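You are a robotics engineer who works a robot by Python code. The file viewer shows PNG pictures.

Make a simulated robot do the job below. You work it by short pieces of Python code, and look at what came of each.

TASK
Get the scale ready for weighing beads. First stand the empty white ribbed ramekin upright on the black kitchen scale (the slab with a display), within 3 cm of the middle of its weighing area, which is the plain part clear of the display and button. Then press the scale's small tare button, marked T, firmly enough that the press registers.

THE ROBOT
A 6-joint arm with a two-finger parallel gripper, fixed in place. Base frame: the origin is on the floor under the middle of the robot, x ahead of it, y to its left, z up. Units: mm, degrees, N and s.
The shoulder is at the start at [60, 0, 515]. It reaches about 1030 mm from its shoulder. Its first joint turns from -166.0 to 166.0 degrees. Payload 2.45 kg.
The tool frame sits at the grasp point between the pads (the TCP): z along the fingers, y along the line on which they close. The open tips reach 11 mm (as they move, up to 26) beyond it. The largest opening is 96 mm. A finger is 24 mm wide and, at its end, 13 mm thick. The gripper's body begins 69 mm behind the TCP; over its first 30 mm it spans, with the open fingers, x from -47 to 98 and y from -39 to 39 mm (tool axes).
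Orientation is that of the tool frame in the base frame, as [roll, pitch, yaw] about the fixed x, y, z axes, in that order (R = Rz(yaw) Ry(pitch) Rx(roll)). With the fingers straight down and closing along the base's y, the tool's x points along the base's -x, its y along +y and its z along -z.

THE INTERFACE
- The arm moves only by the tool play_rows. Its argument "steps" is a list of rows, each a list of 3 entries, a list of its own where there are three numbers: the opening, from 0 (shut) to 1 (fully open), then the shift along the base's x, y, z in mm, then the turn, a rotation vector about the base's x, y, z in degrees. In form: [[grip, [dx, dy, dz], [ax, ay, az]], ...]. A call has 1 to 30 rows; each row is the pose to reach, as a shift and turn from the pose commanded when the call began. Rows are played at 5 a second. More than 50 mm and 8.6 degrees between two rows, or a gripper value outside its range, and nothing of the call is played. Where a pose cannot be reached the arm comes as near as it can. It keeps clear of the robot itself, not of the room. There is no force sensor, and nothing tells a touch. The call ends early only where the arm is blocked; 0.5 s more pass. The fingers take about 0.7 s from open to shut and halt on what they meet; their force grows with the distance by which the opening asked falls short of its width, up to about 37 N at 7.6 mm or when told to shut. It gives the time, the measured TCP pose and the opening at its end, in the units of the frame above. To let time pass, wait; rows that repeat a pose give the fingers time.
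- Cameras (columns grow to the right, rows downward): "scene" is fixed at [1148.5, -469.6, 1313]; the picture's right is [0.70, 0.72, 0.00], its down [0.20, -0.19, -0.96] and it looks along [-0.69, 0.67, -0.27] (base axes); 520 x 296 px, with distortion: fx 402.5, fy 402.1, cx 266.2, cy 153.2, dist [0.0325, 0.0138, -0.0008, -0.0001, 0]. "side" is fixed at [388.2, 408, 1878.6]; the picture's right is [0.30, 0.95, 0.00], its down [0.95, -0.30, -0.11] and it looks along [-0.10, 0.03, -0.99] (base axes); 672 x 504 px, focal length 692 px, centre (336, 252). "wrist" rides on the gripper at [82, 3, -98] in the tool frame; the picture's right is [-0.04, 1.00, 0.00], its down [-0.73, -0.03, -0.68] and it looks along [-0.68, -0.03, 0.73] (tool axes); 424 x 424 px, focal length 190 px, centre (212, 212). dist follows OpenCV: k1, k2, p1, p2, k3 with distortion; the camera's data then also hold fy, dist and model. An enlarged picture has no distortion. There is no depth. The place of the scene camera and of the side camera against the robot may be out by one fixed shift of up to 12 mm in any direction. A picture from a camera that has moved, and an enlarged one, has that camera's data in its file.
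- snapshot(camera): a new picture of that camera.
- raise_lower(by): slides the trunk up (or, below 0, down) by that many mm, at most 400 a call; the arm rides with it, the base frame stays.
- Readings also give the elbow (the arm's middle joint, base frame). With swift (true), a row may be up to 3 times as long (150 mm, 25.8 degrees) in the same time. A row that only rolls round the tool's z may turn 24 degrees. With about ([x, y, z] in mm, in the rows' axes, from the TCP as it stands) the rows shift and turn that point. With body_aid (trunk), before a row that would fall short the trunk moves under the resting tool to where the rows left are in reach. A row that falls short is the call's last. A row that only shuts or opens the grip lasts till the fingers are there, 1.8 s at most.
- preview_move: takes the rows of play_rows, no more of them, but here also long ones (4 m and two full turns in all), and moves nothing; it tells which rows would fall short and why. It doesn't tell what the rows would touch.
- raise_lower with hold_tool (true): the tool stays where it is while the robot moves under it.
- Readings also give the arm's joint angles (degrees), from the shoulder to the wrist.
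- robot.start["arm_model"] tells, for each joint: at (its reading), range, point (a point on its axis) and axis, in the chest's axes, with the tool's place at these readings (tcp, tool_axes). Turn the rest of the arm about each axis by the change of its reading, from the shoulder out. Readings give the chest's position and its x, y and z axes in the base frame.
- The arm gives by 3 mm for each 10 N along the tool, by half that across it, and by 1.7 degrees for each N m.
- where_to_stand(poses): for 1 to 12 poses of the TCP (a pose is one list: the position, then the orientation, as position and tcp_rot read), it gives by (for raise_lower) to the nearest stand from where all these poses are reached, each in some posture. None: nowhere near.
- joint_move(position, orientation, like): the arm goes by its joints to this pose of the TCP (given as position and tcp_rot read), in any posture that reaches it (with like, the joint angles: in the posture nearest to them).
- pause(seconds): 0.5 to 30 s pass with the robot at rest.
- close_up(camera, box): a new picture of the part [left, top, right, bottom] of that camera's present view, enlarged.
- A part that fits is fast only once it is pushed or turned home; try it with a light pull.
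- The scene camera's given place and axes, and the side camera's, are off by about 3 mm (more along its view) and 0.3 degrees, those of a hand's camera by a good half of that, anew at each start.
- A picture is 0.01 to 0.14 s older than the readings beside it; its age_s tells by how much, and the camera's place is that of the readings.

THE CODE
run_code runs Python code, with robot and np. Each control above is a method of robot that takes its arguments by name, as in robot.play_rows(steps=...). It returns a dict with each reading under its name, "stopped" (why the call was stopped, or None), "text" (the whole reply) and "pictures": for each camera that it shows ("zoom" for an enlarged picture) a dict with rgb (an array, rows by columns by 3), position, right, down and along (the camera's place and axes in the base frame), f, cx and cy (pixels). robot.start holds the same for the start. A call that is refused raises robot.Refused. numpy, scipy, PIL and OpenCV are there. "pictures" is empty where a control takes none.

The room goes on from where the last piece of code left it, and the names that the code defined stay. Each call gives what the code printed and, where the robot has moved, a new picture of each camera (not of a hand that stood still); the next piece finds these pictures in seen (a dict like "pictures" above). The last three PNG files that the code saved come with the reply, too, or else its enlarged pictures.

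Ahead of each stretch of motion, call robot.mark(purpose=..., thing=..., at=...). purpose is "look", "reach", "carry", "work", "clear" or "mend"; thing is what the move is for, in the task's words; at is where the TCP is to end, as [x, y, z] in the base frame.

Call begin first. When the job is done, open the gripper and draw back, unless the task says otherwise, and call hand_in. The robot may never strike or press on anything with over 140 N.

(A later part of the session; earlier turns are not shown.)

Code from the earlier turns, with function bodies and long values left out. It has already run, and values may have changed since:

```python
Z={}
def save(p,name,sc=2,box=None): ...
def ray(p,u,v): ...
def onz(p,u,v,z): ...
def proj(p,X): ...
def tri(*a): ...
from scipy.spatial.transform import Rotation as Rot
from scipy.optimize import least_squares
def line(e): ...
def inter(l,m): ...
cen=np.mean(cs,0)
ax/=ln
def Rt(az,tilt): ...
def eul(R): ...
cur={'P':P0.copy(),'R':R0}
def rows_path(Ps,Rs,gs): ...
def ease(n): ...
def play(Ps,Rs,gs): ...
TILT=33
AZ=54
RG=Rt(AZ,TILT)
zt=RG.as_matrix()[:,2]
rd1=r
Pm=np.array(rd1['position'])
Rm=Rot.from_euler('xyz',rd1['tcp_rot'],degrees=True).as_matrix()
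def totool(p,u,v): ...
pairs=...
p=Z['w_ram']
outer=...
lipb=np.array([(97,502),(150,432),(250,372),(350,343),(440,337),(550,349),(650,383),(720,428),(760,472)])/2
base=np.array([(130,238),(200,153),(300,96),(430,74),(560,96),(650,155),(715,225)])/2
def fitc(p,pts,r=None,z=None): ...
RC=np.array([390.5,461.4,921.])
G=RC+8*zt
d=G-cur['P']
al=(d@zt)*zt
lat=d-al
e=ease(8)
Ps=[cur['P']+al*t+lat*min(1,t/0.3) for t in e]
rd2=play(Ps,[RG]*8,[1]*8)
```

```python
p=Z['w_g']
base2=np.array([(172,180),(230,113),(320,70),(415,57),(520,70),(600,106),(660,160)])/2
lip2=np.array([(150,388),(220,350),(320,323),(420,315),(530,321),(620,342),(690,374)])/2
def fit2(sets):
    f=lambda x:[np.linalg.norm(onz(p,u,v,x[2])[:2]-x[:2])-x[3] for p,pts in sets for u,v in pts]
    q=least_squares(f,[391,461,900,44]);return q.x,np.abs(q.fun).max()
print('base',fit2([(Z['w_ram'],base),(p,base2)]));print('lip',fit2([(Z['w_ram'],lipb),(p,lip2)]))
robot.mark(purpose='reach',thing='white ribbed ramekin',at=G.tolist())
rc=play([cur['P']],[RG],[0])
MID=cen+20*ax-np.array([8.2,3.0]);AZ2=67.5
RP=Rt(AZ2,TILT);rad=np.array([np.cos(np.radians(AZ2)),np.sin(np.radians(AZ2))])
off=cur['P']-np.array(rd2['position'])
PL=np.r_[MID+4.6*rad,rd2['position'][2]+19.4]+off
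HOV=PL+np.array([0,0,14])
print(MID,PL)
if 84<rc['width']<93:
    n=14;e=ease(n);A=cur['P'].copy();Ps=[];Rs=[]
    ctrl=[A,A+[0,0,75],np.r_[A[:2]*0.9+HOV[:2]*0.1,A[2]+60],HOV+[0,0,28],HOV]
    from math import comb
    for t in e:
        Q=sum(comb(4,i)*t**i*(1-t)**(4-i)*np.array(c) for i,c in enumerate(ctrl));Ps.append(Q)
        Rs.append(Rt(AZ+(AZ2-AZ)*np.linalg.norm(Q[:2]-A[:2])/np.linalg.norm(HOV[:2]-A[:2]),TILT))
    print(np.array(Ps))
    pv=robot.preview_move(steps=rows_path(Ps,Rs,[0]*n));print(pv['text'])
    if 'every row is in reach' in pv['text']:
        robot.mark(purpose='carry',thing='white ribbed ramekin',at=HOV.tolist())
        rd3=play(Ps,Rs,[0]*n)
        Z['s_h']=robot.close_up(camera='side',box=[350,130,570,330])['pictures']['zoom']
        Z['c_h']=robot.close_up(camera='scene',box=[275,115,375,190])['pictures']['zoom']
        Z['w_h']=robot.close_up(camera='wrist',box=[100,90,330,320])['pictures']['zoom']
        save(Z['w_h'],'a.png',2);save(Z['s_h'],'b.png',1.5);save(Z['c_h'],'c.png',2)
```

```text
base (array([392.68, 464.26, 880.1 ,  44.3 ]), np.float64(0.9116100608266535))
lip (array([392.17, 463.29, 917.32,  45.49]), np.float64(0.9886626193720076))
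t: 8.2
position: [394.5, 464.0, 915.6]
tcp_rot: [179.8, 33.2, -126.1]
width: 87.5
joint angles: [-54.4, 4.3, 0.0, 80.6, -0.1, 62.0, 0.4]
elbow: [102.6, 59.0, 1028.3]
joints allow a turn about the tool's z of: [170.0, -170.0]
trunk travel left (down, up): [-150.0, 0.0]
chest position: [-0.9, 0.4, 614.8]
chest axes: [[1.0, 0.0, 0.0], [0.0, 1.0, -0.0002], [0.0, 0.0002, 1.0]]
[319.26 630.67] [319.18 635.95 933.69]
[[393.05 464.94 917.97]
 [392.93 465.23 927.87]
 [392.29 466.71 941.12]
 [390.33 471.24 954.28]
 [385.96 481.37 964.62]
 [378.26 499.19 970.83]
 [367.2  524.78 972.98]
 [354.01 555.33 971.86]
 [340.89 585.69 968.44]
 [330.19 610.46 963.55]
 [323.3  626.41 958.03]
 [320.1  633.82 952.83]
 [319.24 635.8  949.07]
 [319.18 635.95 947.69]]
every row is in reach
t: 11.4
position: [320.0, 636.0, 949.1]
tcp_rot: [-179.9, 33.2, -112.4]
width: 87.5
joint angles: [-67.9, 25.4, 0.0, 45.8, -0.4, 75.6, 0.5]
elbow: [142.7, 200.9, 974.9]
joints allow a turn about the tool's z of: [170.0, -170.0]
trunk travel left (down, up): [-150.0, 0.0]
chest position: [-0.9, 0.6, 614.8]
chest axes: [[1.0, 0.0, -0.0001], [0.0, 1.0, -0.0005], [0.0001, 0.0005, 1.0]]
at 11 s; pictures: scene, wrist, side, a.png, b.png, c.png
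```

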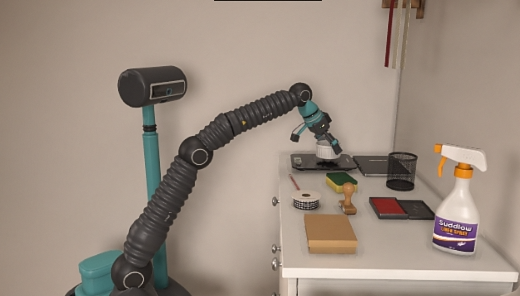

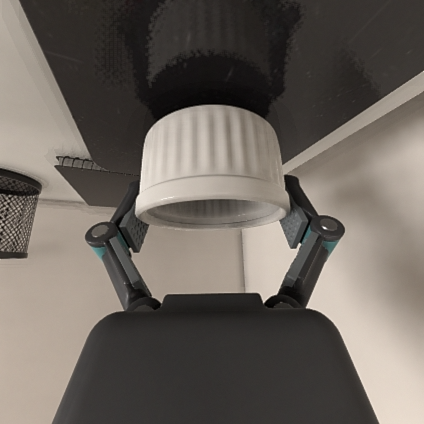

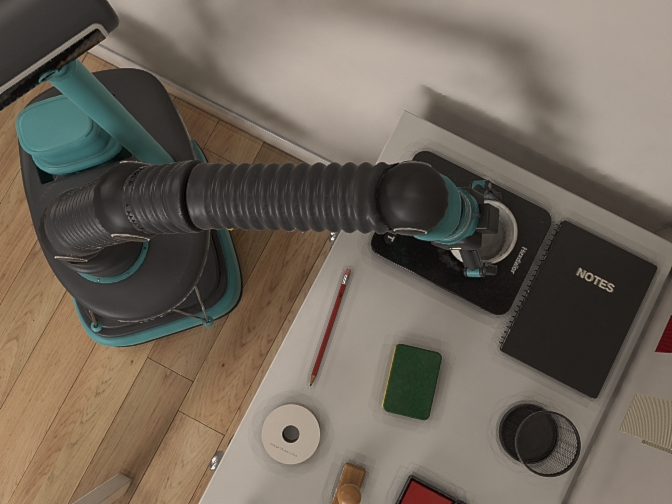

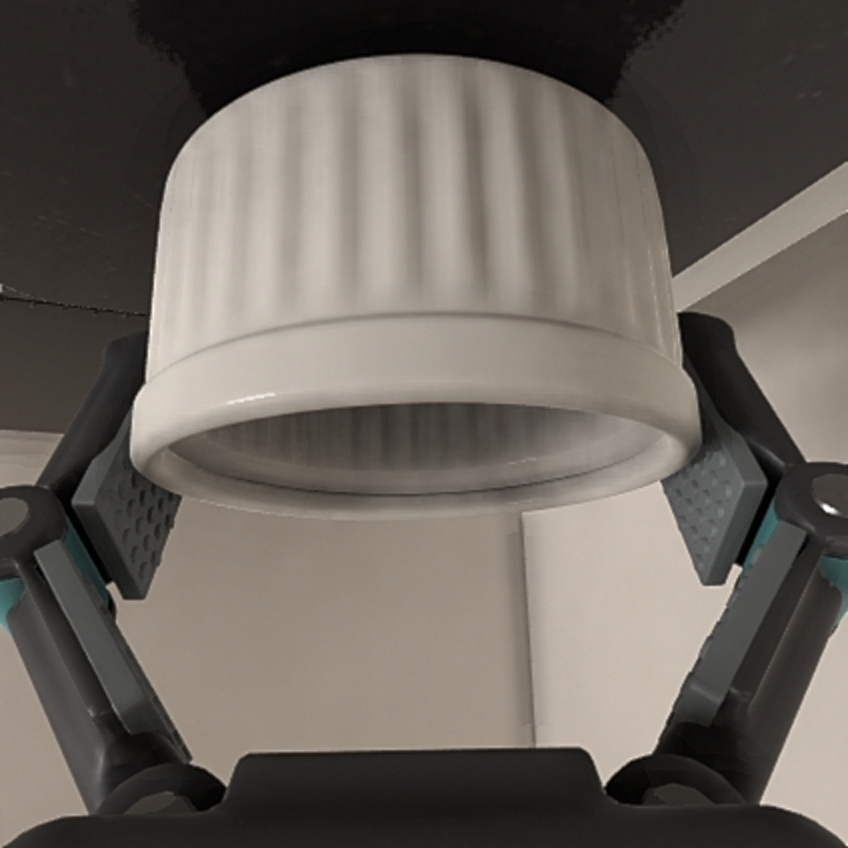

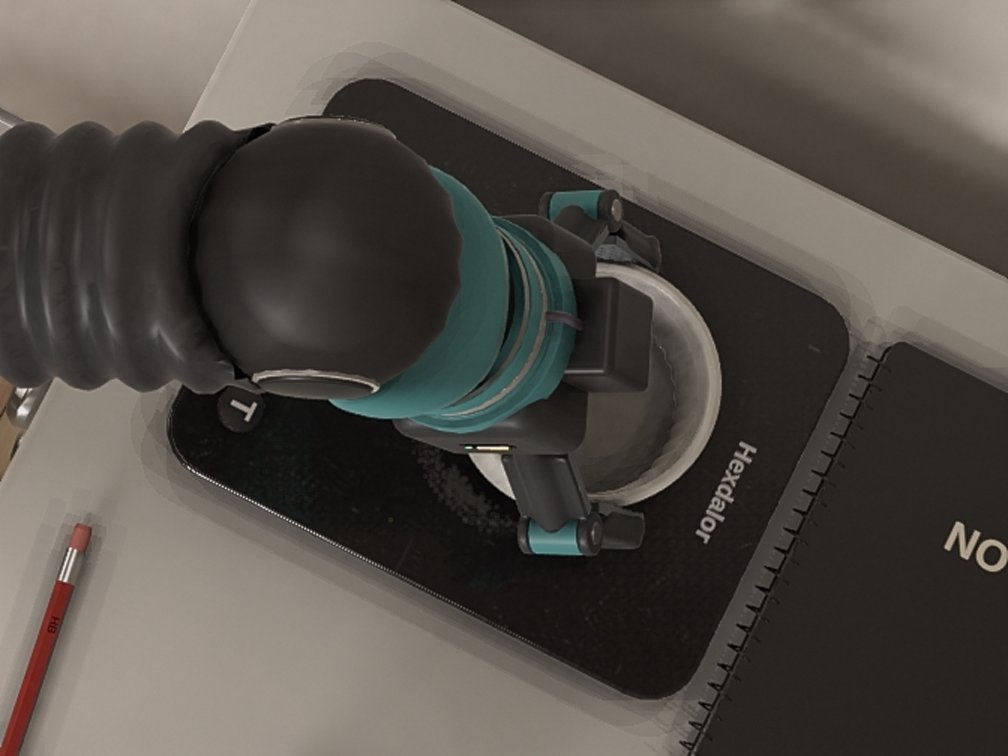

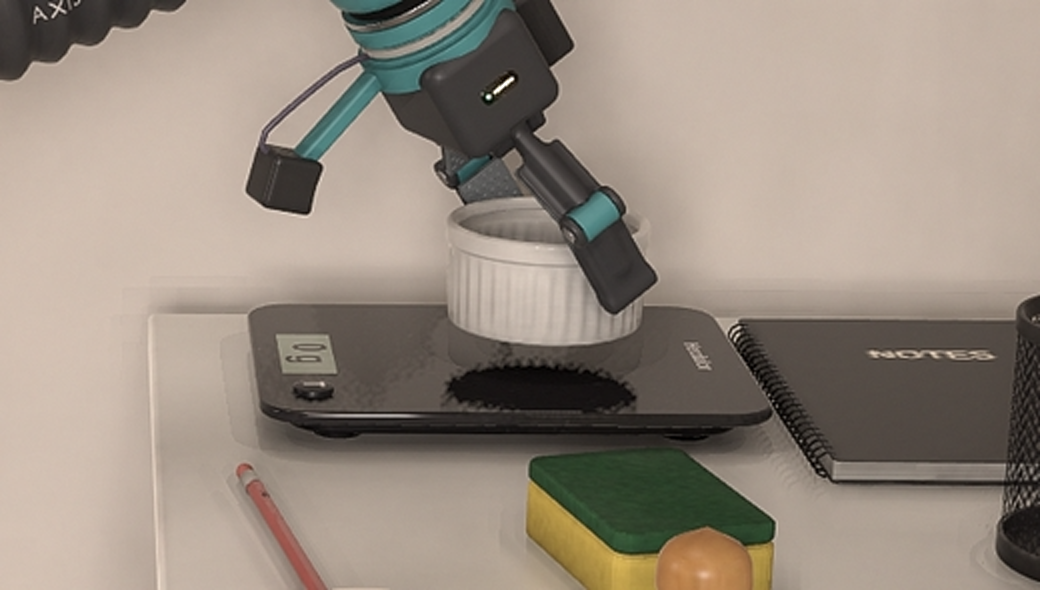

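```python
print('rim centre (side frame)',onz(Z['s_h'],598/1.5,383/1.5,958),'wanted',cen+20*ax)
A=cur['P'].copy();B=A+[0,0,-15.5]
robot.mark(purpose='carry',thing='white ribbed ramekin',at=B.tolist())
rd4=play([A+(B-A)*t for t in (0.3,0.62,0.87,1)],[RP]*4,[0]*4)
Z['c_p']=robot.close_up(camera='scene',box=[280,130,365,180])['pictures']['zoom']
save(Z['c_p'],'c.png',2)
```

```text
rim centre (side frame) [326.81 636.81 958.  ] wanted [327.46 633.67]
t: 12.5
position: [319.7, 636.1, 933.2]
tcp_rot: [-179.8, 33.2, -112.4]
width: 87.5
joint angles: [-67.9, 24.0, 0.0, 50.5, -0.4, 72.3, 0.5]
elbow: [137.1, 189.9, 978.2]
joints allow a turn about the tool's z of: [170.0, -170.0]
trunk travel left (down, up): [-150.0, 0.0]
chest position: [-0.9, 0.6, 614.8]
chest axes: [[1.0, 0.0, -0.0001], [0.0, 1.0, -0.0005], [0.0001, 0.0005, 1.0]]
at 13 s; pictures: scene, wrist, side, c.png
```

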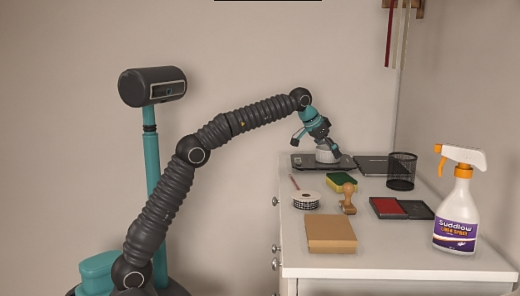

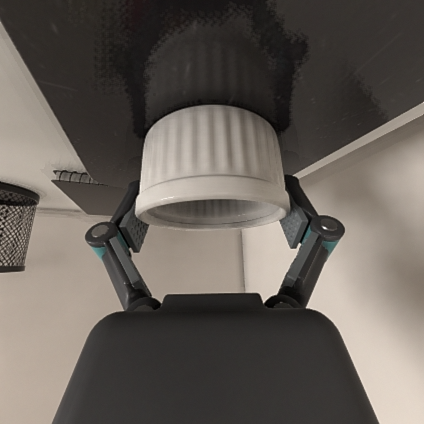

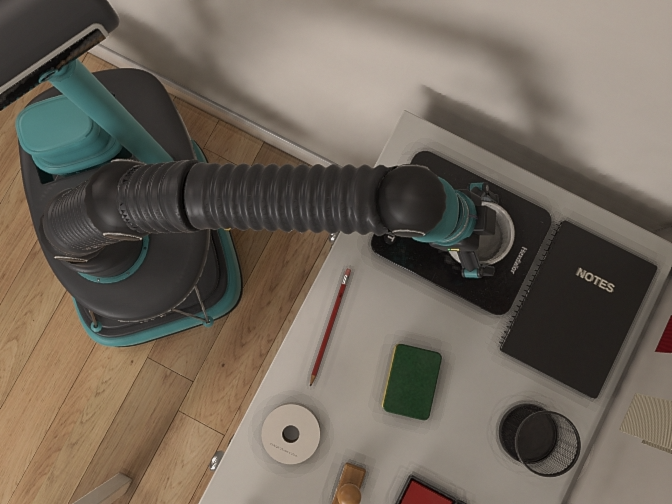

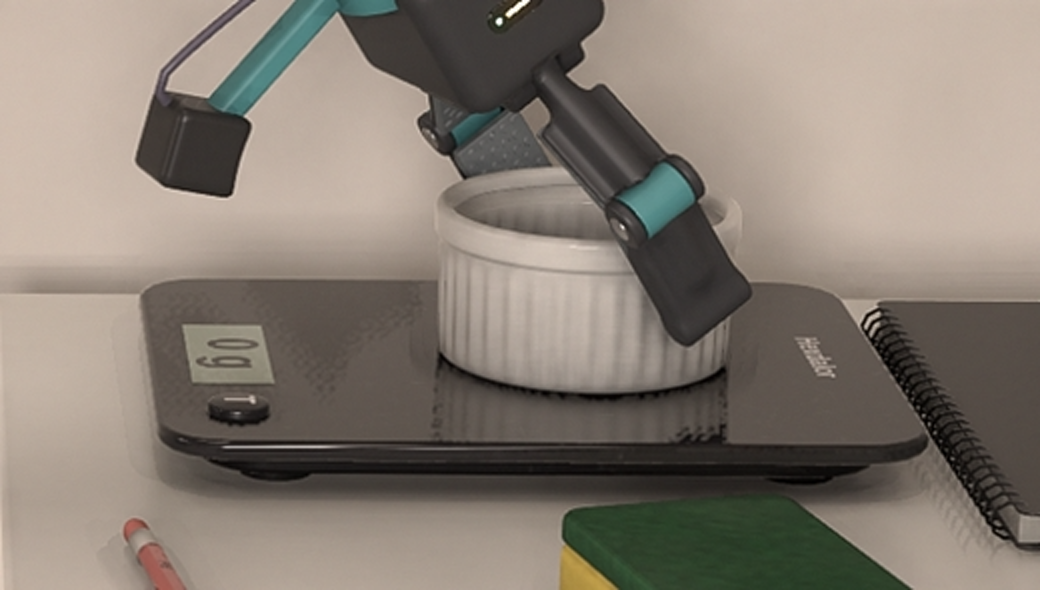

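```python
Z['c_p2']=robot.close_up(camera='scene',box=[290,145,345,176])['pictures']['zoom']
Z['w_p']=robot.close_up(camera='wrist',box=[100,90,330,320])['pictures']['zoom']
Z['w_p2']=robot.close_up(camera='wrist',box=[135,40,285,190])['pictures']['zoom']
save(Z['c_p2'],'c.png',2);save(Z['w_p'],'a.png',2)
im=np.clip((Z['w_p2']['rgb']/255.)**0.55*255,0,255).astype(np.uint8);save({'rgb':im},'b.png',2)
```

```text
at 13 s; pictures: c.png, a.png, b.png
```

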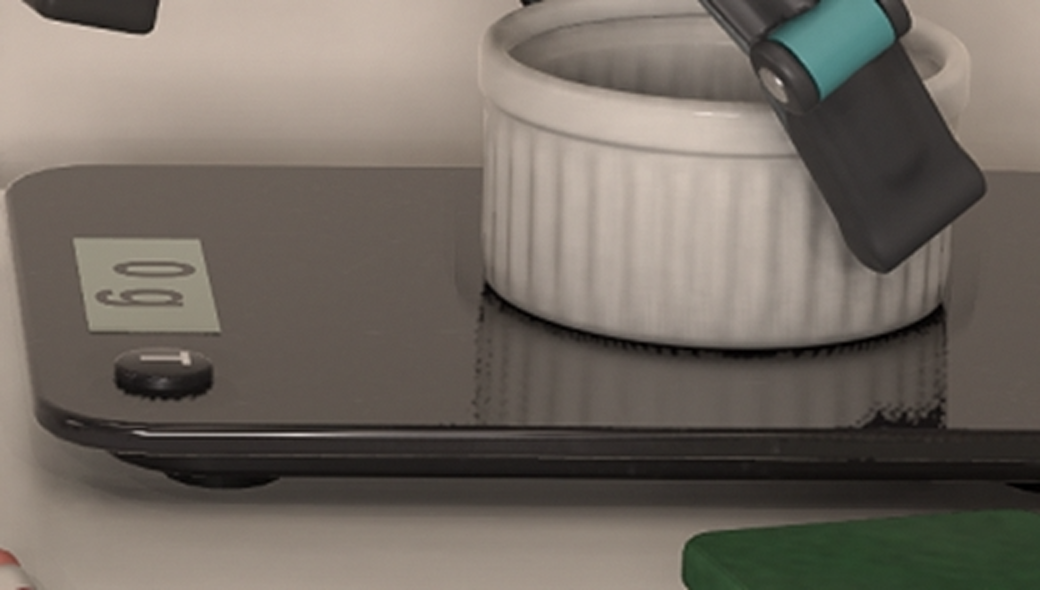

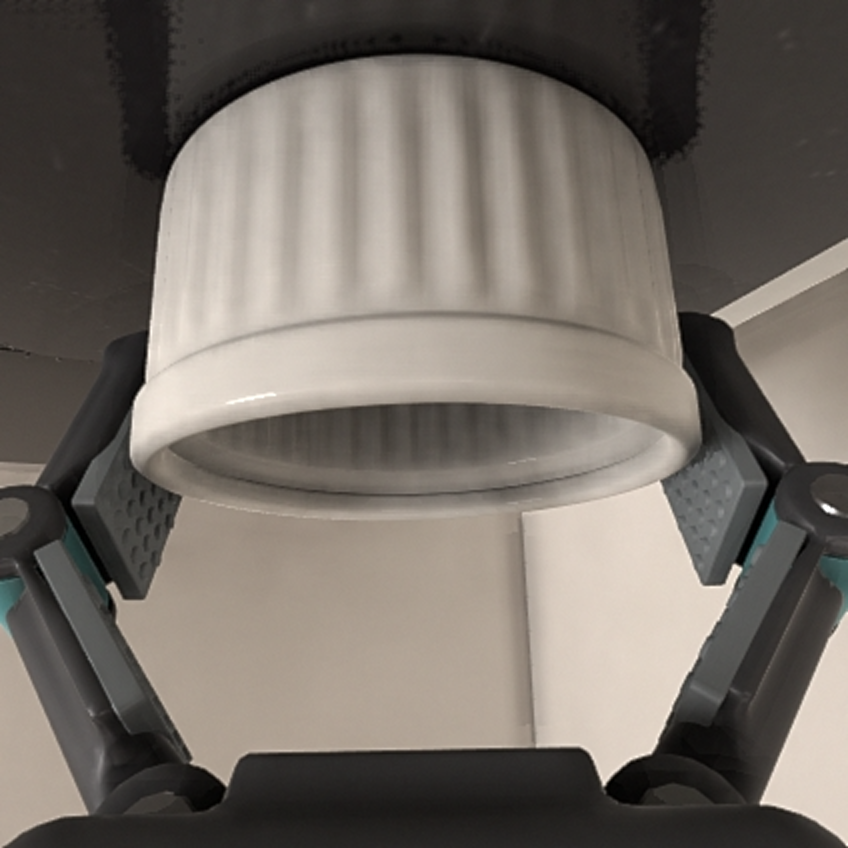

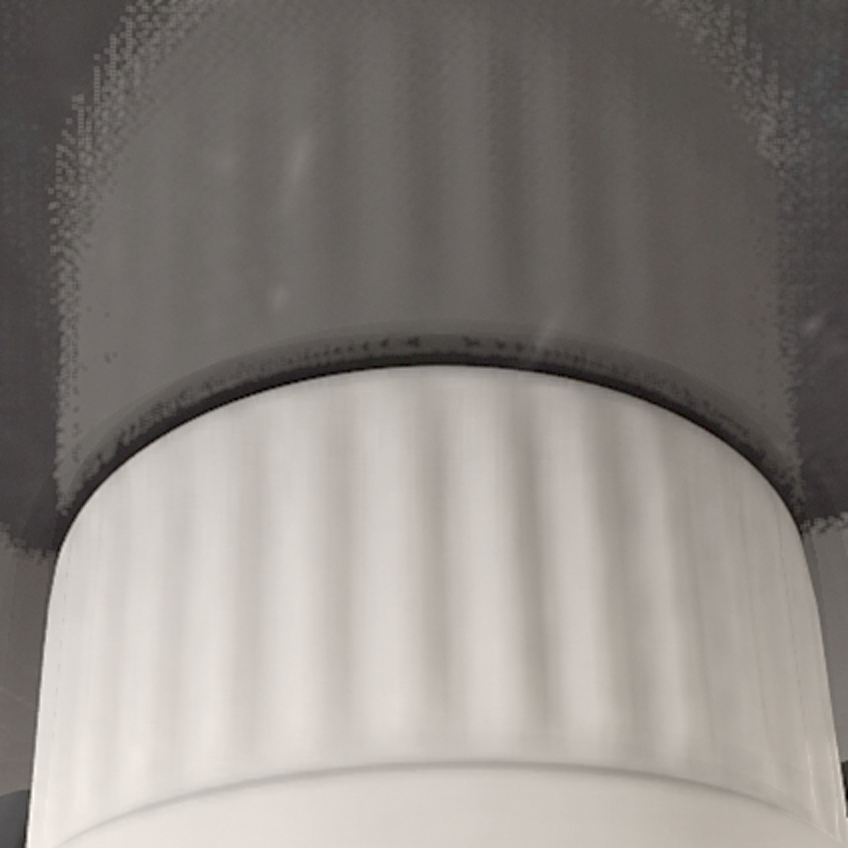

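```python
print('btn wrist',onz(Z['w_btn'],255/2,363/2,901.5),onz(Z['w_btn'],255/2,363/2,900))
BT=np.array([284.5,518.0,901.5])
AZ3=66.5;T3=14;RB=Rt(AZ3,T3);MB=RB.as_matrix()
tipl=np.array([7.,0,25.])           # point of the shut finger ends that is to meet the button's centre
HB=BT+[0,0,22]-MB@tipl
A=cur['P']+[0,0,-1.5];z2=RP.as_matrix()[:,2]
ctrl=[A,A-60*z2,A-95*z2,HB+[0,0,62],HB+[0,0,25],HB]
n=14;e=ease(n);Ps=[];Rs=[];gs=[]
for t in e:
    Ps.append(sum(comb(5,i)*t**i*(1-t)**(5-i)*np.array(c) for i,c in enumerate(ctrl)))
    u=np.clip((t-0.25)/0.75,0,1);Rs.append(Rt(AZ2+(AZ3-AZ2)*u,TILT+(T3-TILT)*u))
    gs.append(1 if t<0.45 else max(0,1-(t-0.4)/0.45))
for P,R,g in zip(Ps,Rs,gs):
    d=P[:2]-MID;print(P,'radial',round(d@rad,1),'lat',round(d@np.array([-rad[1],rad[0]]),1),round(g,2))
pv=robot.preview_move(steps=rows_path(Ps+[HB-[0,0,28]],Rs+[RB],gs+[0]));print(pv['text'])
if 'every row is in reach' in pv['text']:
    robot.mark(purpose='carry',thing='white ribbed ramekin',at=A.tolist())
    r=play([A],[RP],[0])
    robot.mark(purpose='clear',thing='white ribbed ramekin',at=A.tolist())
    r=play([A],[RP],[1])
    if r['width']>94.5:
        robot.mark(purpose='reach',thing='tare button marked T',at=HB.tolist())
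        rd5=play(Ps,Rs,gs)
        Z['c_b']=robot.close_up(camera='scene',box=[275,135,345,180])['pictures']['zoom']
        Z['w_b']=robot.close_up(camera='wrist',box=[152,100,272,220])['pictures']['zoom']
        Z['s_b']=robot.close_up(camera='side',box=[350,130,570,330])['pictures']['zoom']
        save(Z['w_b'],'a.png',2);save(Z['s_b'],'b.png',1.5);save(Z['c_b'],'c.png',2)
```

```text
btn wrist [282.31 516.85 901.5 ] [282.13 519.1  900.  ]
[318.4  634.07 933.81] radial 2.8 lat 2.1 1
[316.2  628.71 942.63] radial -3.0 lat 2.1 1
[312.84 620.27 955.55] radial -12.1 lat 1.9 1
[308.62 608.76 970.14] radial -24.3 lat 1.4 1
[303.8  593.96 983.49] radial -39.8 lat 0.2 1
[298.7  576.29 992.79] radial -58.1 lat -1.8 1
[293.85 557.66 996.11] radial -77.2 lat -4.5 0.78
[289.83 541.05 993.04] radial -94.1 lat -7.1 0.53
[287.06 529.   984.9 ] radial -106.3 lat -9.2 0.3
[285.56 522.21 974.26] radial -113.1 lat -10.4 0.09
[284.96 519.45 963.91] radial -115.9 lat -10.9 0
[284.81 518.76 955.88] radial -116.6 lat -11.0 0
[284.8  518.68 951.04] radial -116.7 lat -11.0 0
[284.8  518.68 949.45] radial -116.7 lat -11.0 0
every row is in reach
t: 12.9
position: [318.8, 635.2, 933.4]
tcp_rot: [-180.0, 33.3, -112.5]
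width: 87.5
joint angles: [-68.0, 23.8, 0.0, 50.9, -0.4, 72.0, 0.6]
elbow: [136.7, 189.1, 977.7]
joints allow a turn about the tool's z of: [170.0, -170.0]
trunk travel left (down, up): [-150.0, 0.0]
chest position: [-0.9, 0.5, 614.8]
chest axes: [[1.0, 0.0, 0.0], [0.0, 1.0, -0.0002], [0.0, 0.0002, 1.0]]
t: 13.7
position: [320.1, 635.8, 930.8]
tcp_rot: [180.0, 33.2, -112.8]
width: 96.0
joint angles: [-67.9, 23.8, 0.0, 51.2, -0.3, 71.8, 0.6]
elbow: [136.3, 191.1, 978.7]
joints allow a turn about the tool's z of: [170.0, -170.0]
trunk travel left (down, up): [-150.0, 0.0]
chest position: [-0.9, 0.5, 614.7]
chest axes: [[1.0, 0.0, 0.0], [0.0, 1.0, -0.0003], [0.0, 0.0003, 1.0]]
t: 16.8
position: [285.3, 520.1, 951.1]
tcp_rot: [179.8, 14.2, -113.5]
width: 0.1
joint angles: [-66.5, 17.3, 0.0, 53.3, 0.1, 95.2, 0.0]
elbow: [123.0, 146.0, 1001.9]
joints allow a turn about the tool's z of: [170.0, -170.0]
trunk travel left (down, up): [-150.0, 0.0]
chest position: [-0.9, 0.5, 614.8]
chest axes: [[1.0, 0.0, 0.0], [0.0, 1.0, -0.0003], [0.0, 0.0003, 1.0]]
at 17 s; pictures: scene, wrist, side, a.png, b.png, c.png
```

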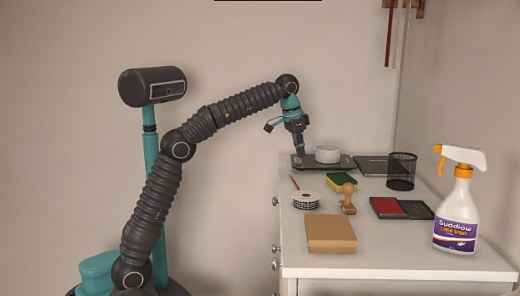

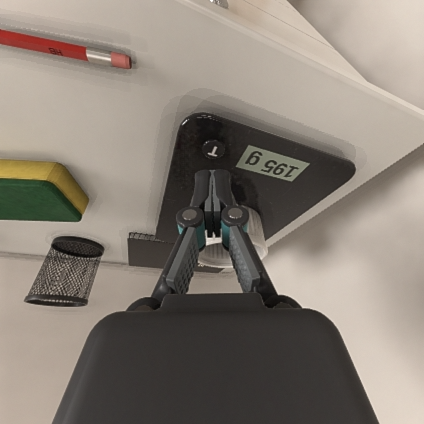

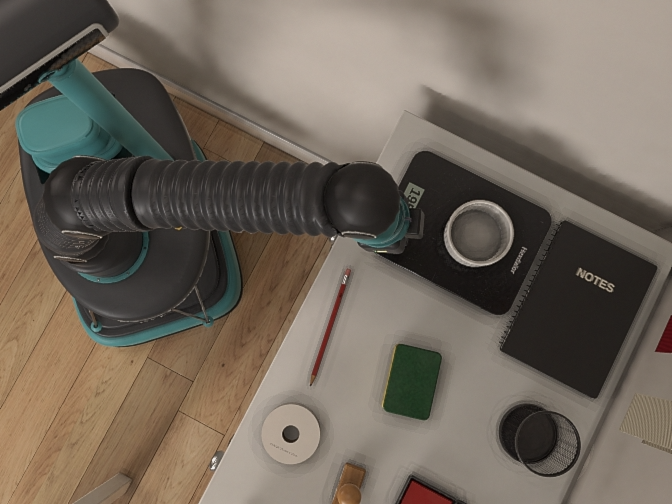

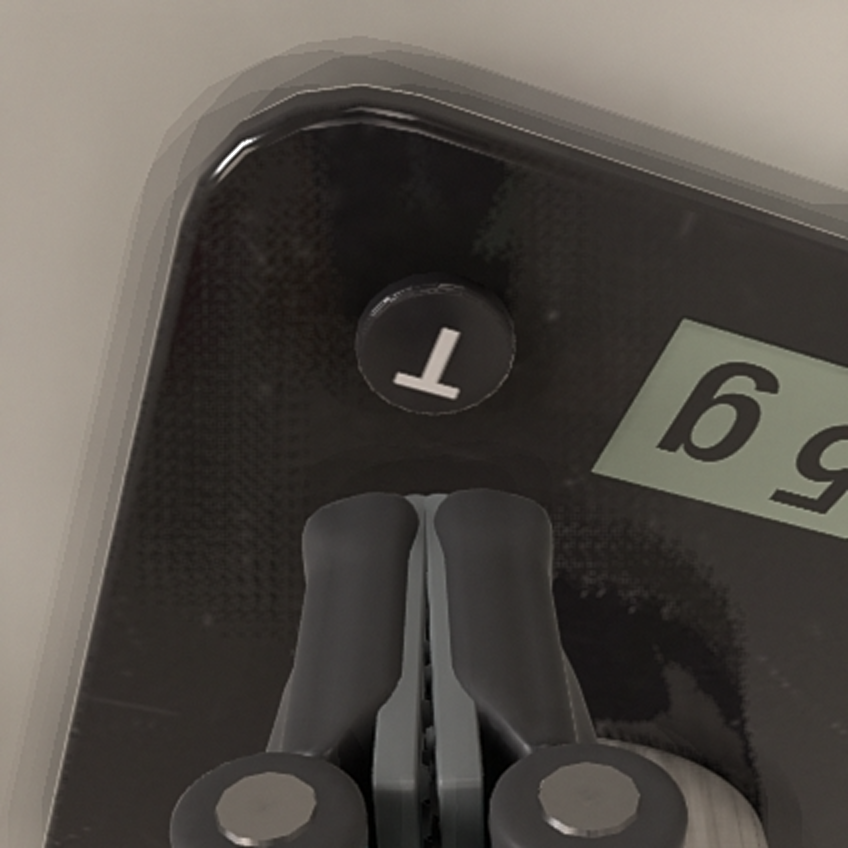

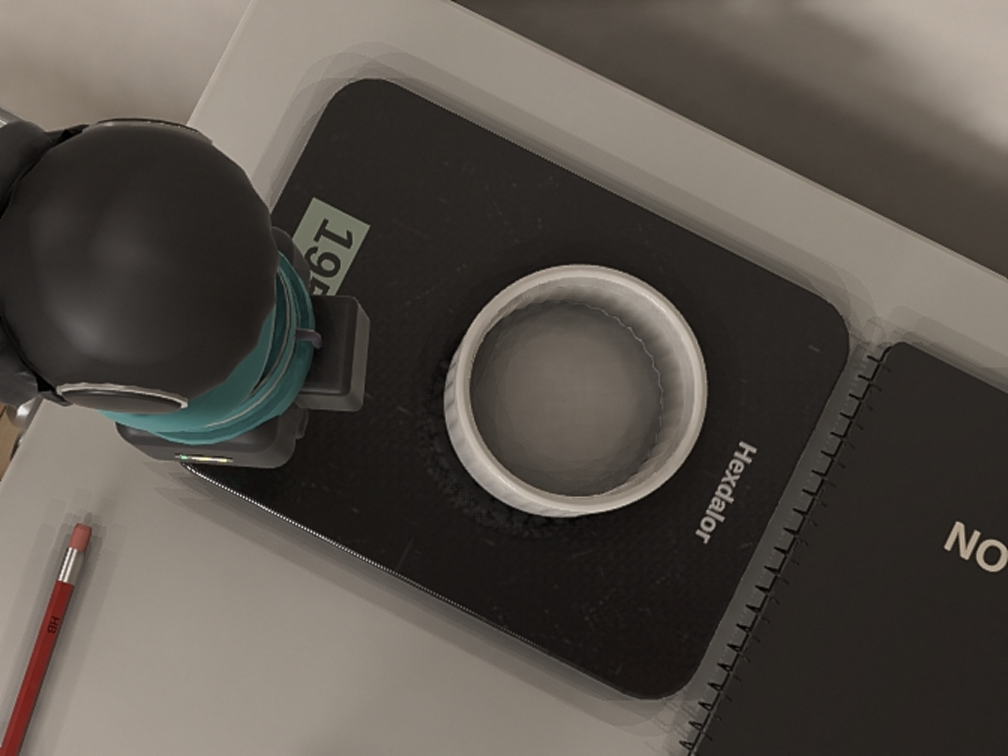

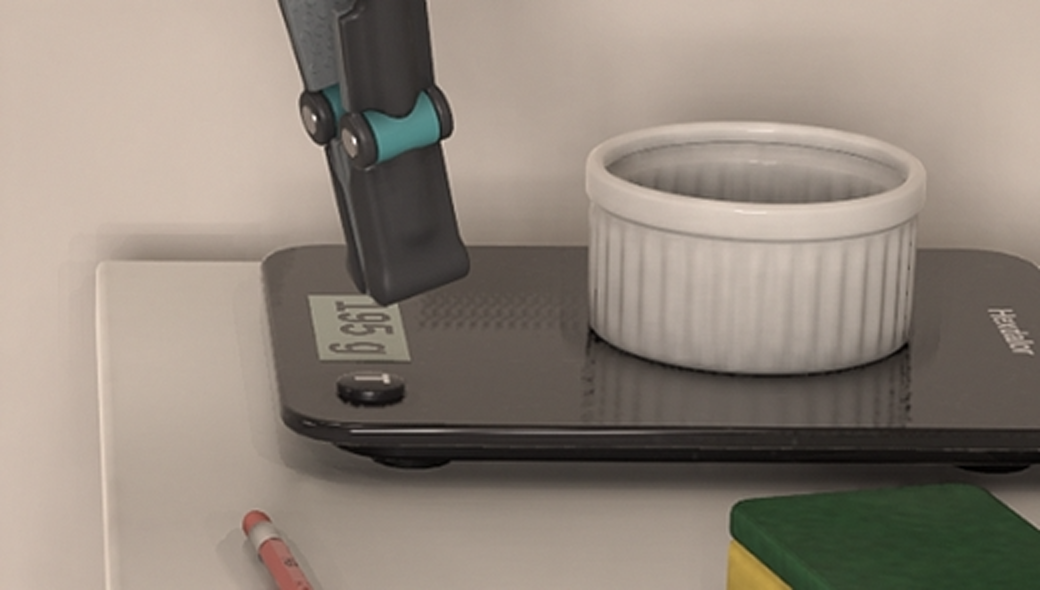

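```python
rc_=onz(Z['s_b'],582.5/1.5,388.5/1.5,945);print('ramekin',rc_,'along/across from slab centre',(rc_[:2]-cen)@ax,(rc_[:2]-cen)@np.array([-ax[1],ax[0]]))
print('btn two wrist views',tri((Z['w_b'],435/2,349/2),(Z['w_btn'],255/2,363/2)))
print('T two wrist views',tri((Z['w_b'],428/2,386/2),(Z['w_btn'],111,203)))
print('disp',tri((Z['w_b'],592/2,470/2),(Z['w_btn'],361/2,456/2)),tri((Z['w_b'],684/2,319/2),(Z['w_btn'],583/2,278/2)))
b3=tri((Z['w_b'],435/2,349/2),(Z['c_b'],370/2,381/2));t3=tri((Z['w_b'],426/2,494/2),(Z['c_b'],370/2,297/2))
print('btn',b3,'tip edge',t3,b3[0]-t3[0])
Pm=np.array(rd5['position']);Rm=Rot.from_euler('xyz',rd5['tcp_rot'],degrees=True).as_matrix()
o,d=totool(Z['w_b'],426/2,494/2)
for x in (9,11,12): 
    q=o+d*(x-o[0])/d[0];print('tip in tool',q,'base',Pm+Rm@q)
for z in (899,901,903):print(onz(Z['w_b'],435/2,349/2,z))
```

```text
ramekin [326.16 634.07 945.  ] along/across from slab centre 19.37531380483787 1.210188311472419
btn two wrist views (array([282.1, 515.7, 901.9]), [0.4, 0.4])
T two wrist views (array([285. , 519.8, 902.4]), [0.6, 0.6])
disp (array([273. , 542.2, 900.3]), [0.6, 0.6]) (array([256.3, 525.4, 900.2]), [0.5, 0.5])
btn (array([284.1, 520. , 898.9]), [2.2, 2.2]) tip edge (array([284.9, 518.9, 922.2]), [1.8, 1.8]) [ -0.8   1.1 -23.3]
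tip in tool [ 9.   -0.04 30.11] base [284.71 518.9  919.7 ]
tip in tool [11.    0.03 26.68] base [283.54 516.37 922.54]
tip in tool [12.    0.07 24.97] base [282.96 515.11 923.95]
[282.6  517.46 899.  ]
[281.95 515.99 901.  ]
[281.3  514.53 903.  ]
at 17 s; pictures: none, as the robot has not moved
```

```python
A=cur['P'].copy();sh=np.array([-1.5,-1.8,0])
DN=A+sh+[0,0,-27.5]
robot.mark(purpose='work',thing='tare button marked T',at=DN.tolist())
Ps=[A+sh*0.5+[0,0,-5],A+sh+[0,0,-12],A+sh+[0,0,-18],A+sh+[0,0,-22],A+sh+[0,0,-25],DN]
rd6=play(Ps,[RB]*6,[0]*6)
Z['c_d']=robot.close_up(camera='scene',box=[280,148,325,176])['pictures']['zoom']
UP=DN+[0,0,30]
robot.mark(purpose='clear',thing='tare button marked T',at=UP.tolist())
rd7=play([DN+[0,0,z] for z in (5,15,25,30)],[RB]*4,[0]*4)
Z['w_u']=robot.close_up(camera='wrist',box=[170,90,330,250])['pictures']['zoom']
save(Z['c_d'],'c.png',2);save(Z['w_u'],'a.png',2)
```

```text
t: 18.2
position: [283.8, 516.0, 924.4]
tcp_rot: [179.9, 14.3, -113.5]
width: 0.1
joint angles: [-66.6, 15.0, 0.0, 60.7, 0.0, 90.0, 0.1]
elbow: [118.9, 132.5, 1005.4]
joints allow a turn about the tool's z of: [170.0, -170.0]
trunk travel left (down, up): [-150.0, 0.0]
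chest position: [-0.9, 0.4, 614.9]
chest axes: [[1.0, 0.0, 0.0001], [0.0, 1.0, 0.0], [-0.0001, 0.0, 1.0]]
t: 19.5
position: [284.6, 517.1, 951.5]
tcp_rot: [180.0, 14.2, -113.5]
width: 0.1
joint angles: [-66.6, 17.0, 0.0, 53.3, 0.0, 95.5, 0.1]
elbow: [125.7, 147.2, 1001.5]
joints allow a turn about the tool's z of: [170.0, -170.0]
trunk travel left (down, up): [-150.0, 0.0]
chest position: [-0.9, 0.5, 614.8]
chest axes: [[1.0, 0.0, 0.0], [0.0, 1.0, -0.0003], [0.0, 0.0003, 1.0]]
at 19 s; pictures: scene, wrist, side, c.png, a.png
```

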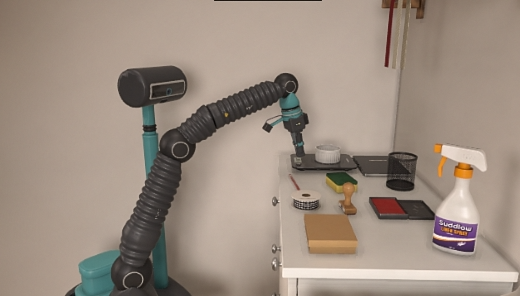

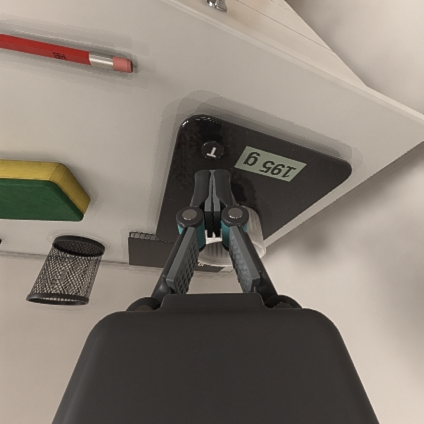

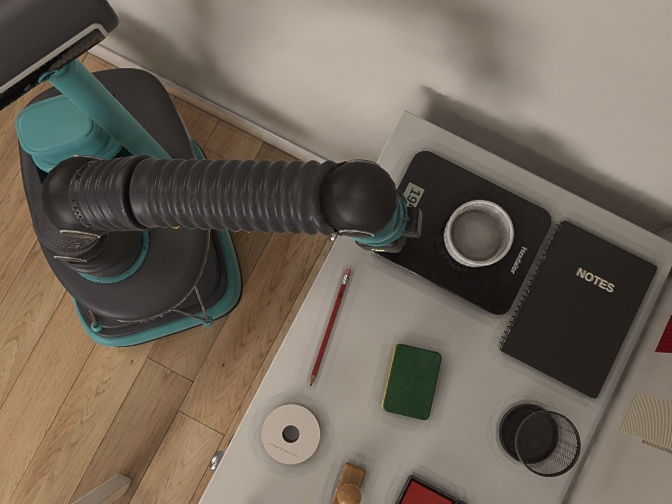

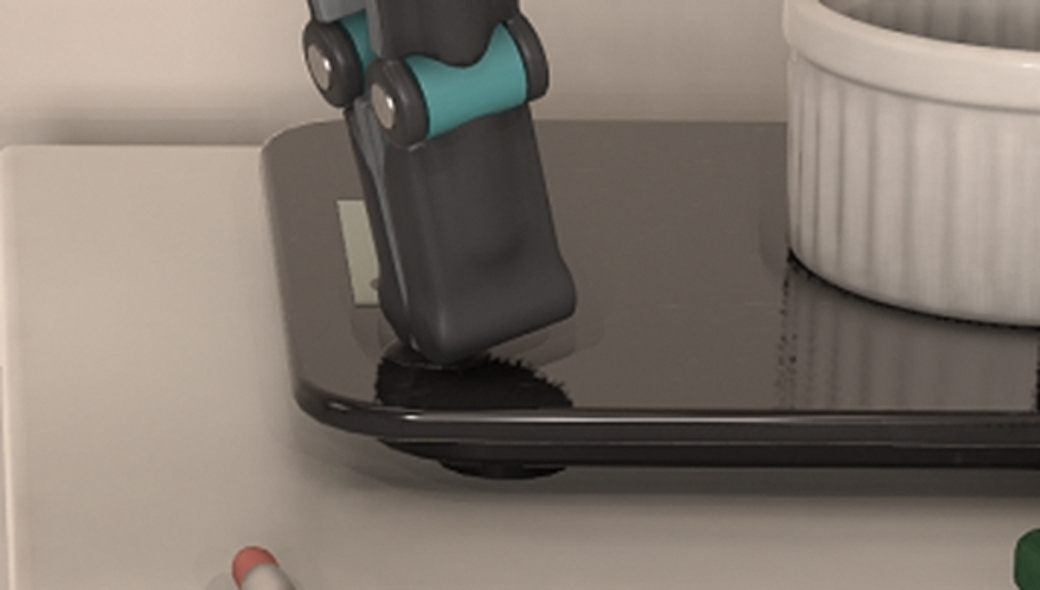

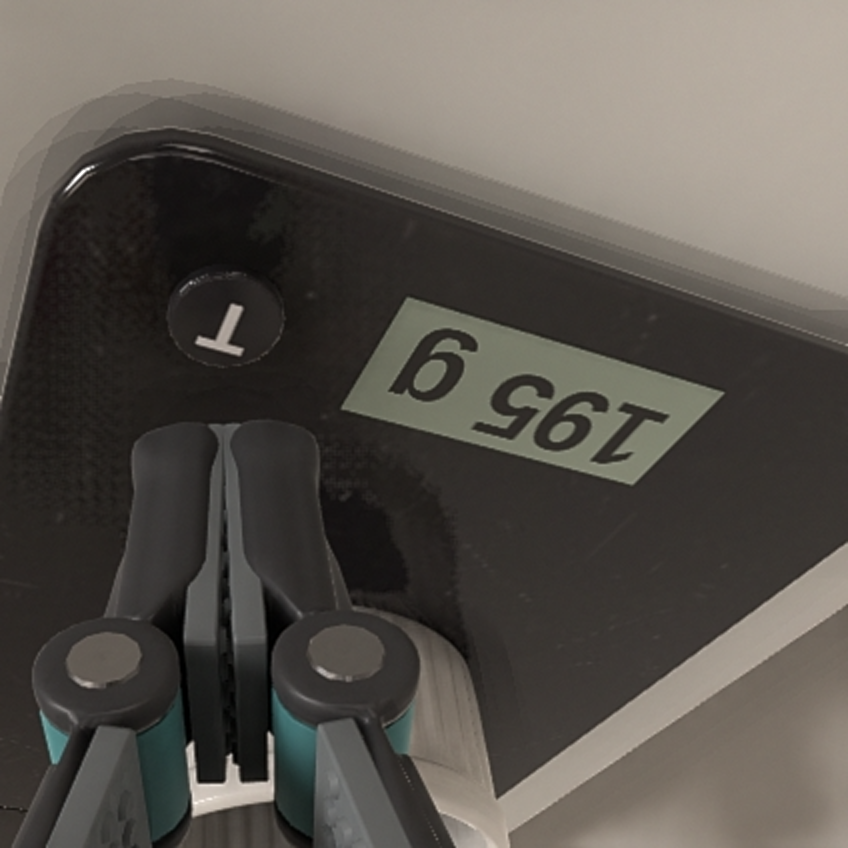

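```python
import time
time.sleep(1.5)
Z['c_u']=robot.close_up(camera='scene',box=[280,148,325,176])['pictures']['zoom']
a=np.hstack([Z['c_d']['rgb'][130:240,150:310],Z['c_u']['rgb'][130:240,150:310]])
a=np.clip((a/255.)**0.6*300,0,255).astype(np.uint8)
save({'rgb':a},'a.png',4);save(Z['c_u'],'b.png',2);print(Z['c_u']['f'])
```

```text
4234.5
at 19 s; pictures: a.png, b.png
```

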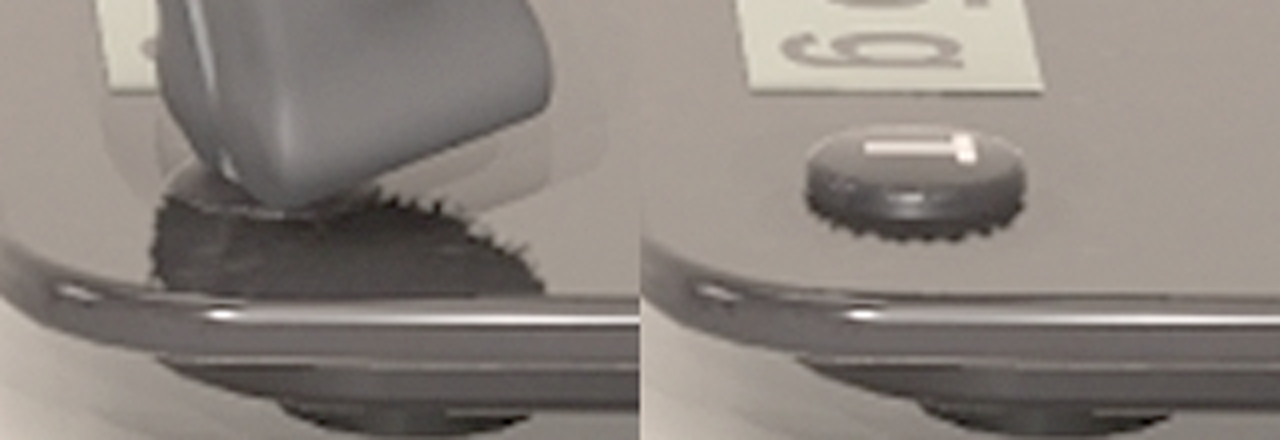

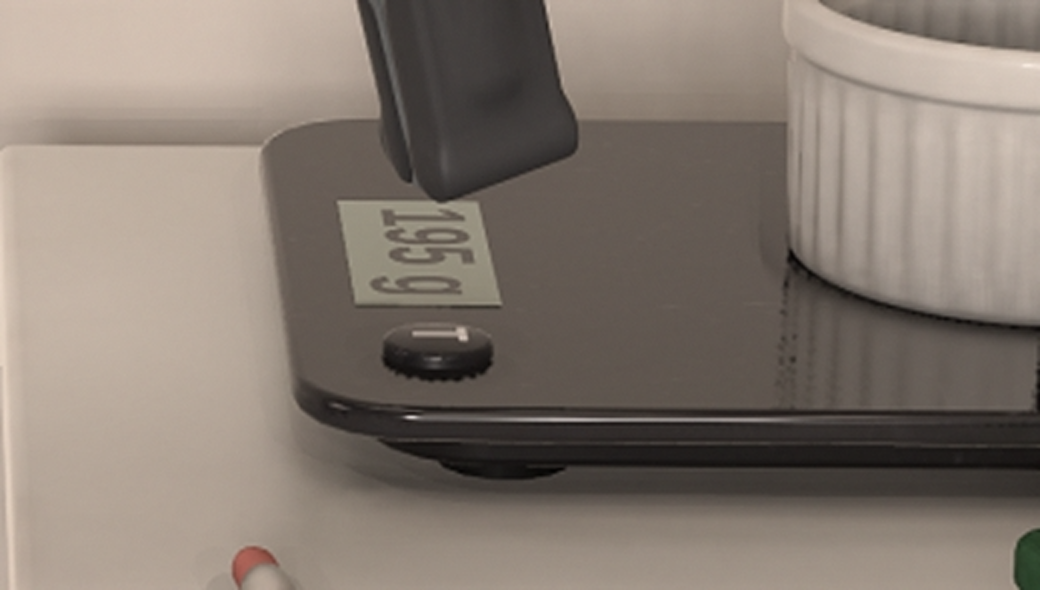

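```python
r=robot.pause(seconds=1.0);print(r['text'])
Z['c_u2']=robot.close_up(camera='scene',box=[280,148,325,176])['pictures']['zoom']
save(Z['c_u2'],'b.png',2)
```

```text
t: 20.5
position: [284.6, 517.1, 951.4]
tcp_rot: [180.0, 14.2, -113.5]
width: 0.1
joint angles: [-66.6, 17.0, 0.0, 53.3, 0.0, 95.5, 0.1]
elbow: [123.5, 149.7, 999.7]
trunk travel left (down, up): [-150.0, 0.0]
chest position: [-0.9, 0.5, 614.8]
chest axes: [[1.0, 0.0, 0.0], [0.0, 1.0, -0.0003], [0.0, 0.0003, 1.0]]
at 20 s; pictures: scene, wrist, side, b.png
```

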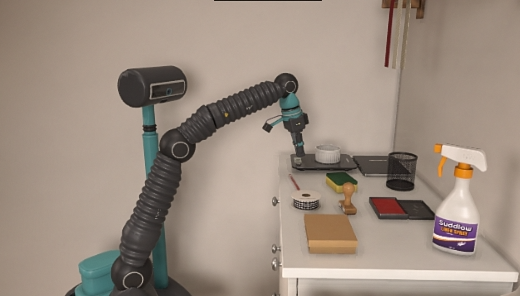

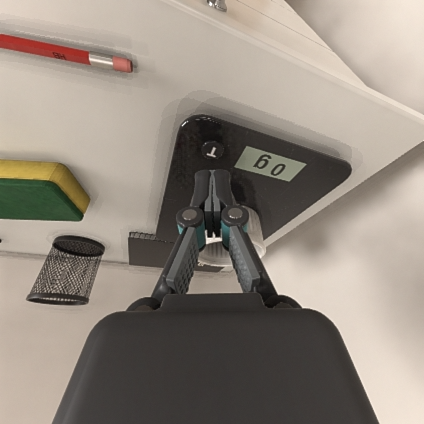

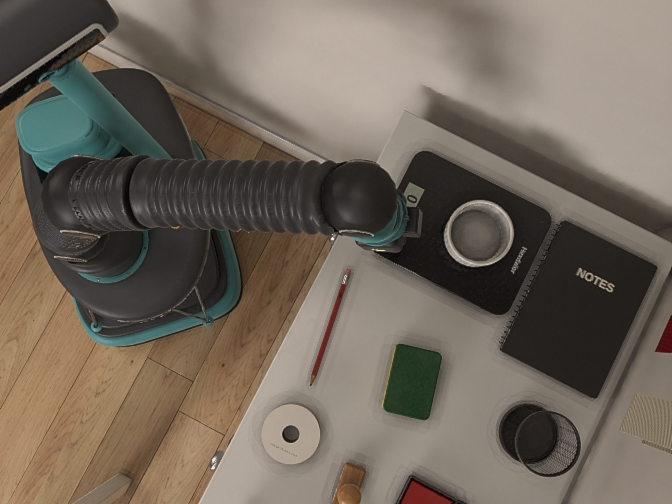

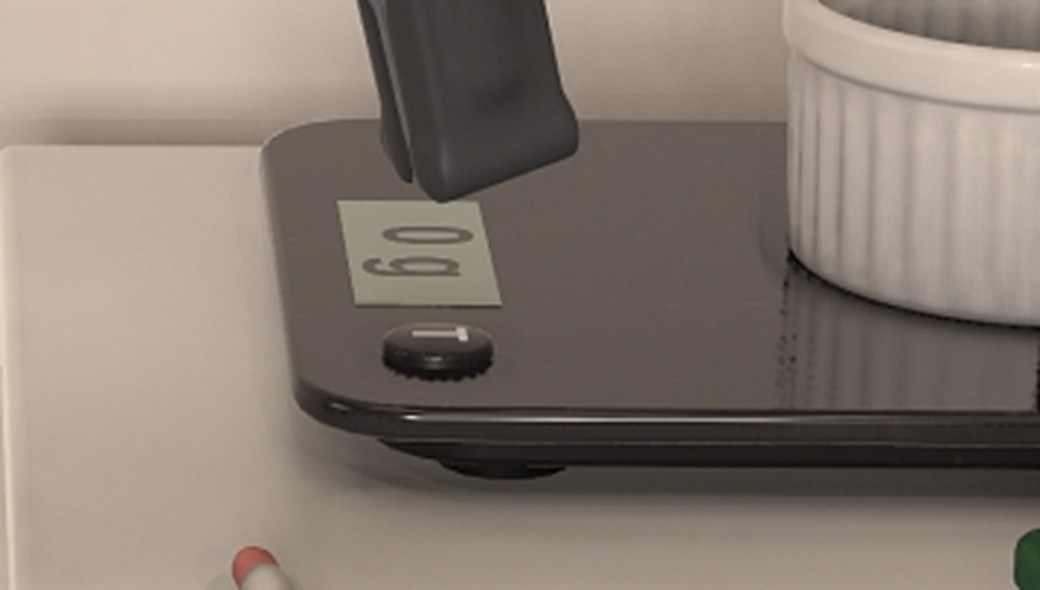

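```python
A=cur['P'].copy();END=A+np.r_[-100*rad,50]
n=7;e=ease(n)
Ps=[A+(END-A)*t+[0,0,8*np.sin(np.pi*t)] for t in e];Rs=[Rt(AZ3,T3+8*t) for t in e];gs=[float(min(1,1.5*t)) if t>0.1 else 0. for t in e]
pv=robot.preview_move(steps=rows_path(Ps,Rs,gs));print(pv['text'])
if 'every row is in reach' in pv['text']:
    robot.mark(purpose='clear',thing='black kitchen scale',at=END.tolist())
    r=play(Ps,Rs,gs)
    Z['s_f']=robot.close_up(camera='side',box=[350,130,570,330])['pictures']['zoom']
    Z['c_f']=robot.close_up(camera='scene',box=[275,135,375,205])['pictures']['zoom']
    save(Z['s_f'],'a.png',1.5);save(Z['c_f'],'b.png',2)
```

```text
every row is in reach
t: 22.3
position: [245.1, 424.9, 1002.1]
tcp_rot: [179.7, 22.0, -113.5]
width: 96.2
joint angles: [-66.3, -0.6, 0.0, 69.3, 0.3, 89.2, -0.1]
elbow: [72.6, 33.9, 1031.8]
joints allow a turn about the tool's z of: [170.0, -170.0]
trunk travel left (down, up): [-150.0, 0.0]
chest position: [-0.9, 0.5, 614.7]
chest axes: [[1.0, 0.0, 0.0], [0.0, 1.0, -0.0003], [0.0, 0.0003, 1.0]]
at 22 s; pictures: scene, wrist, side, a.png, b.png
```

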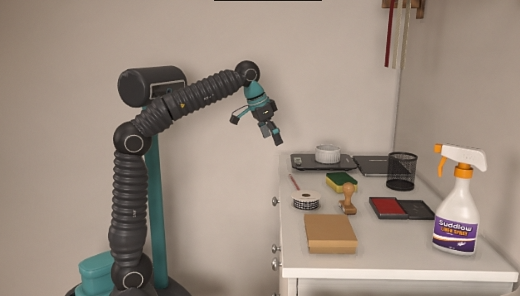

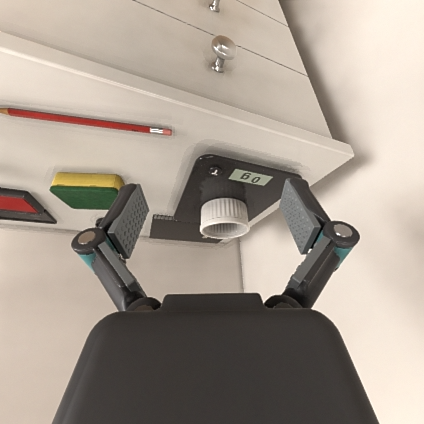

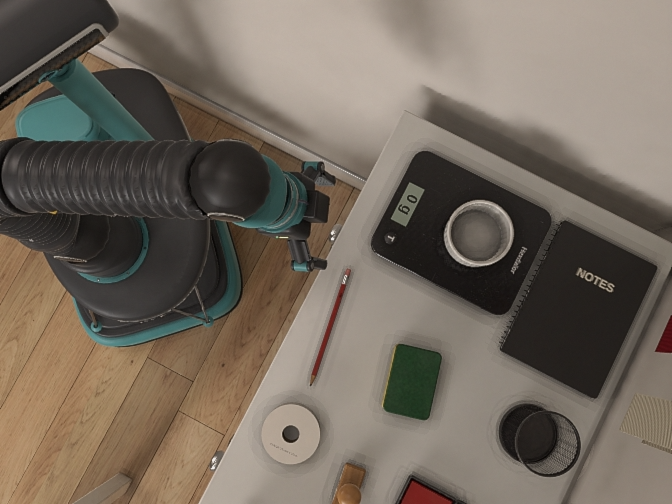

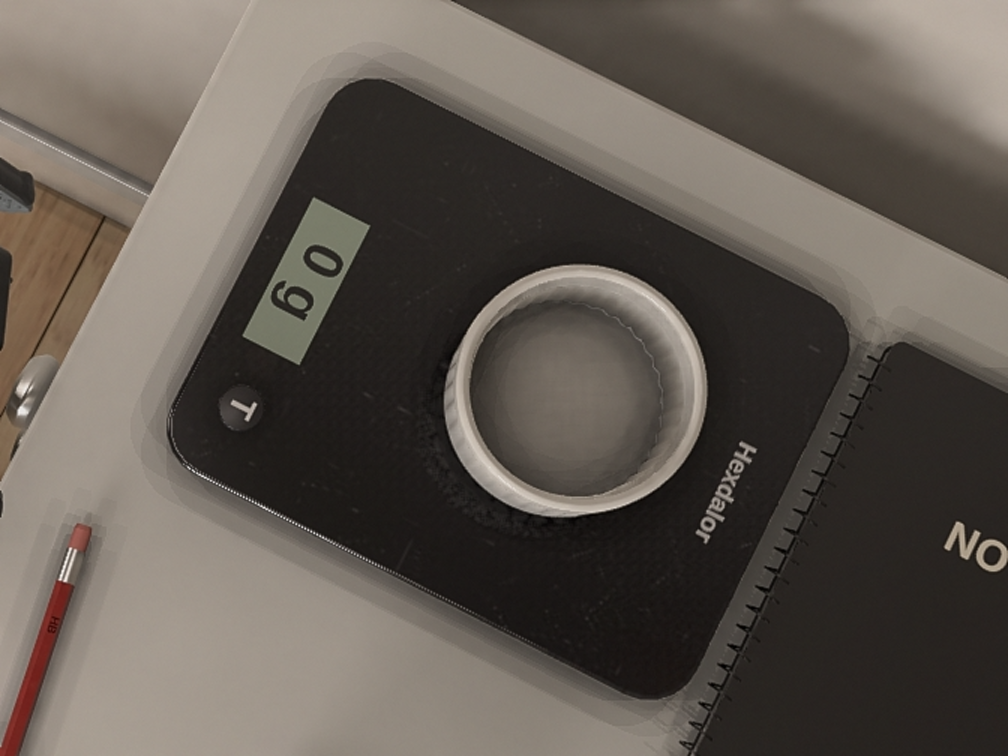

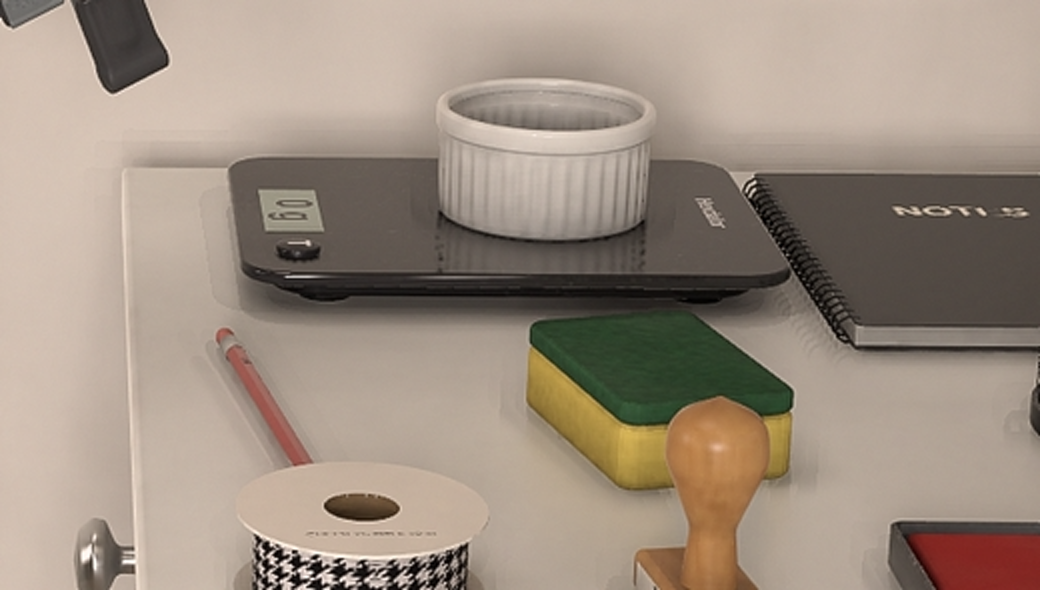

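Request:
hand_in()

```text
Handed in.
```

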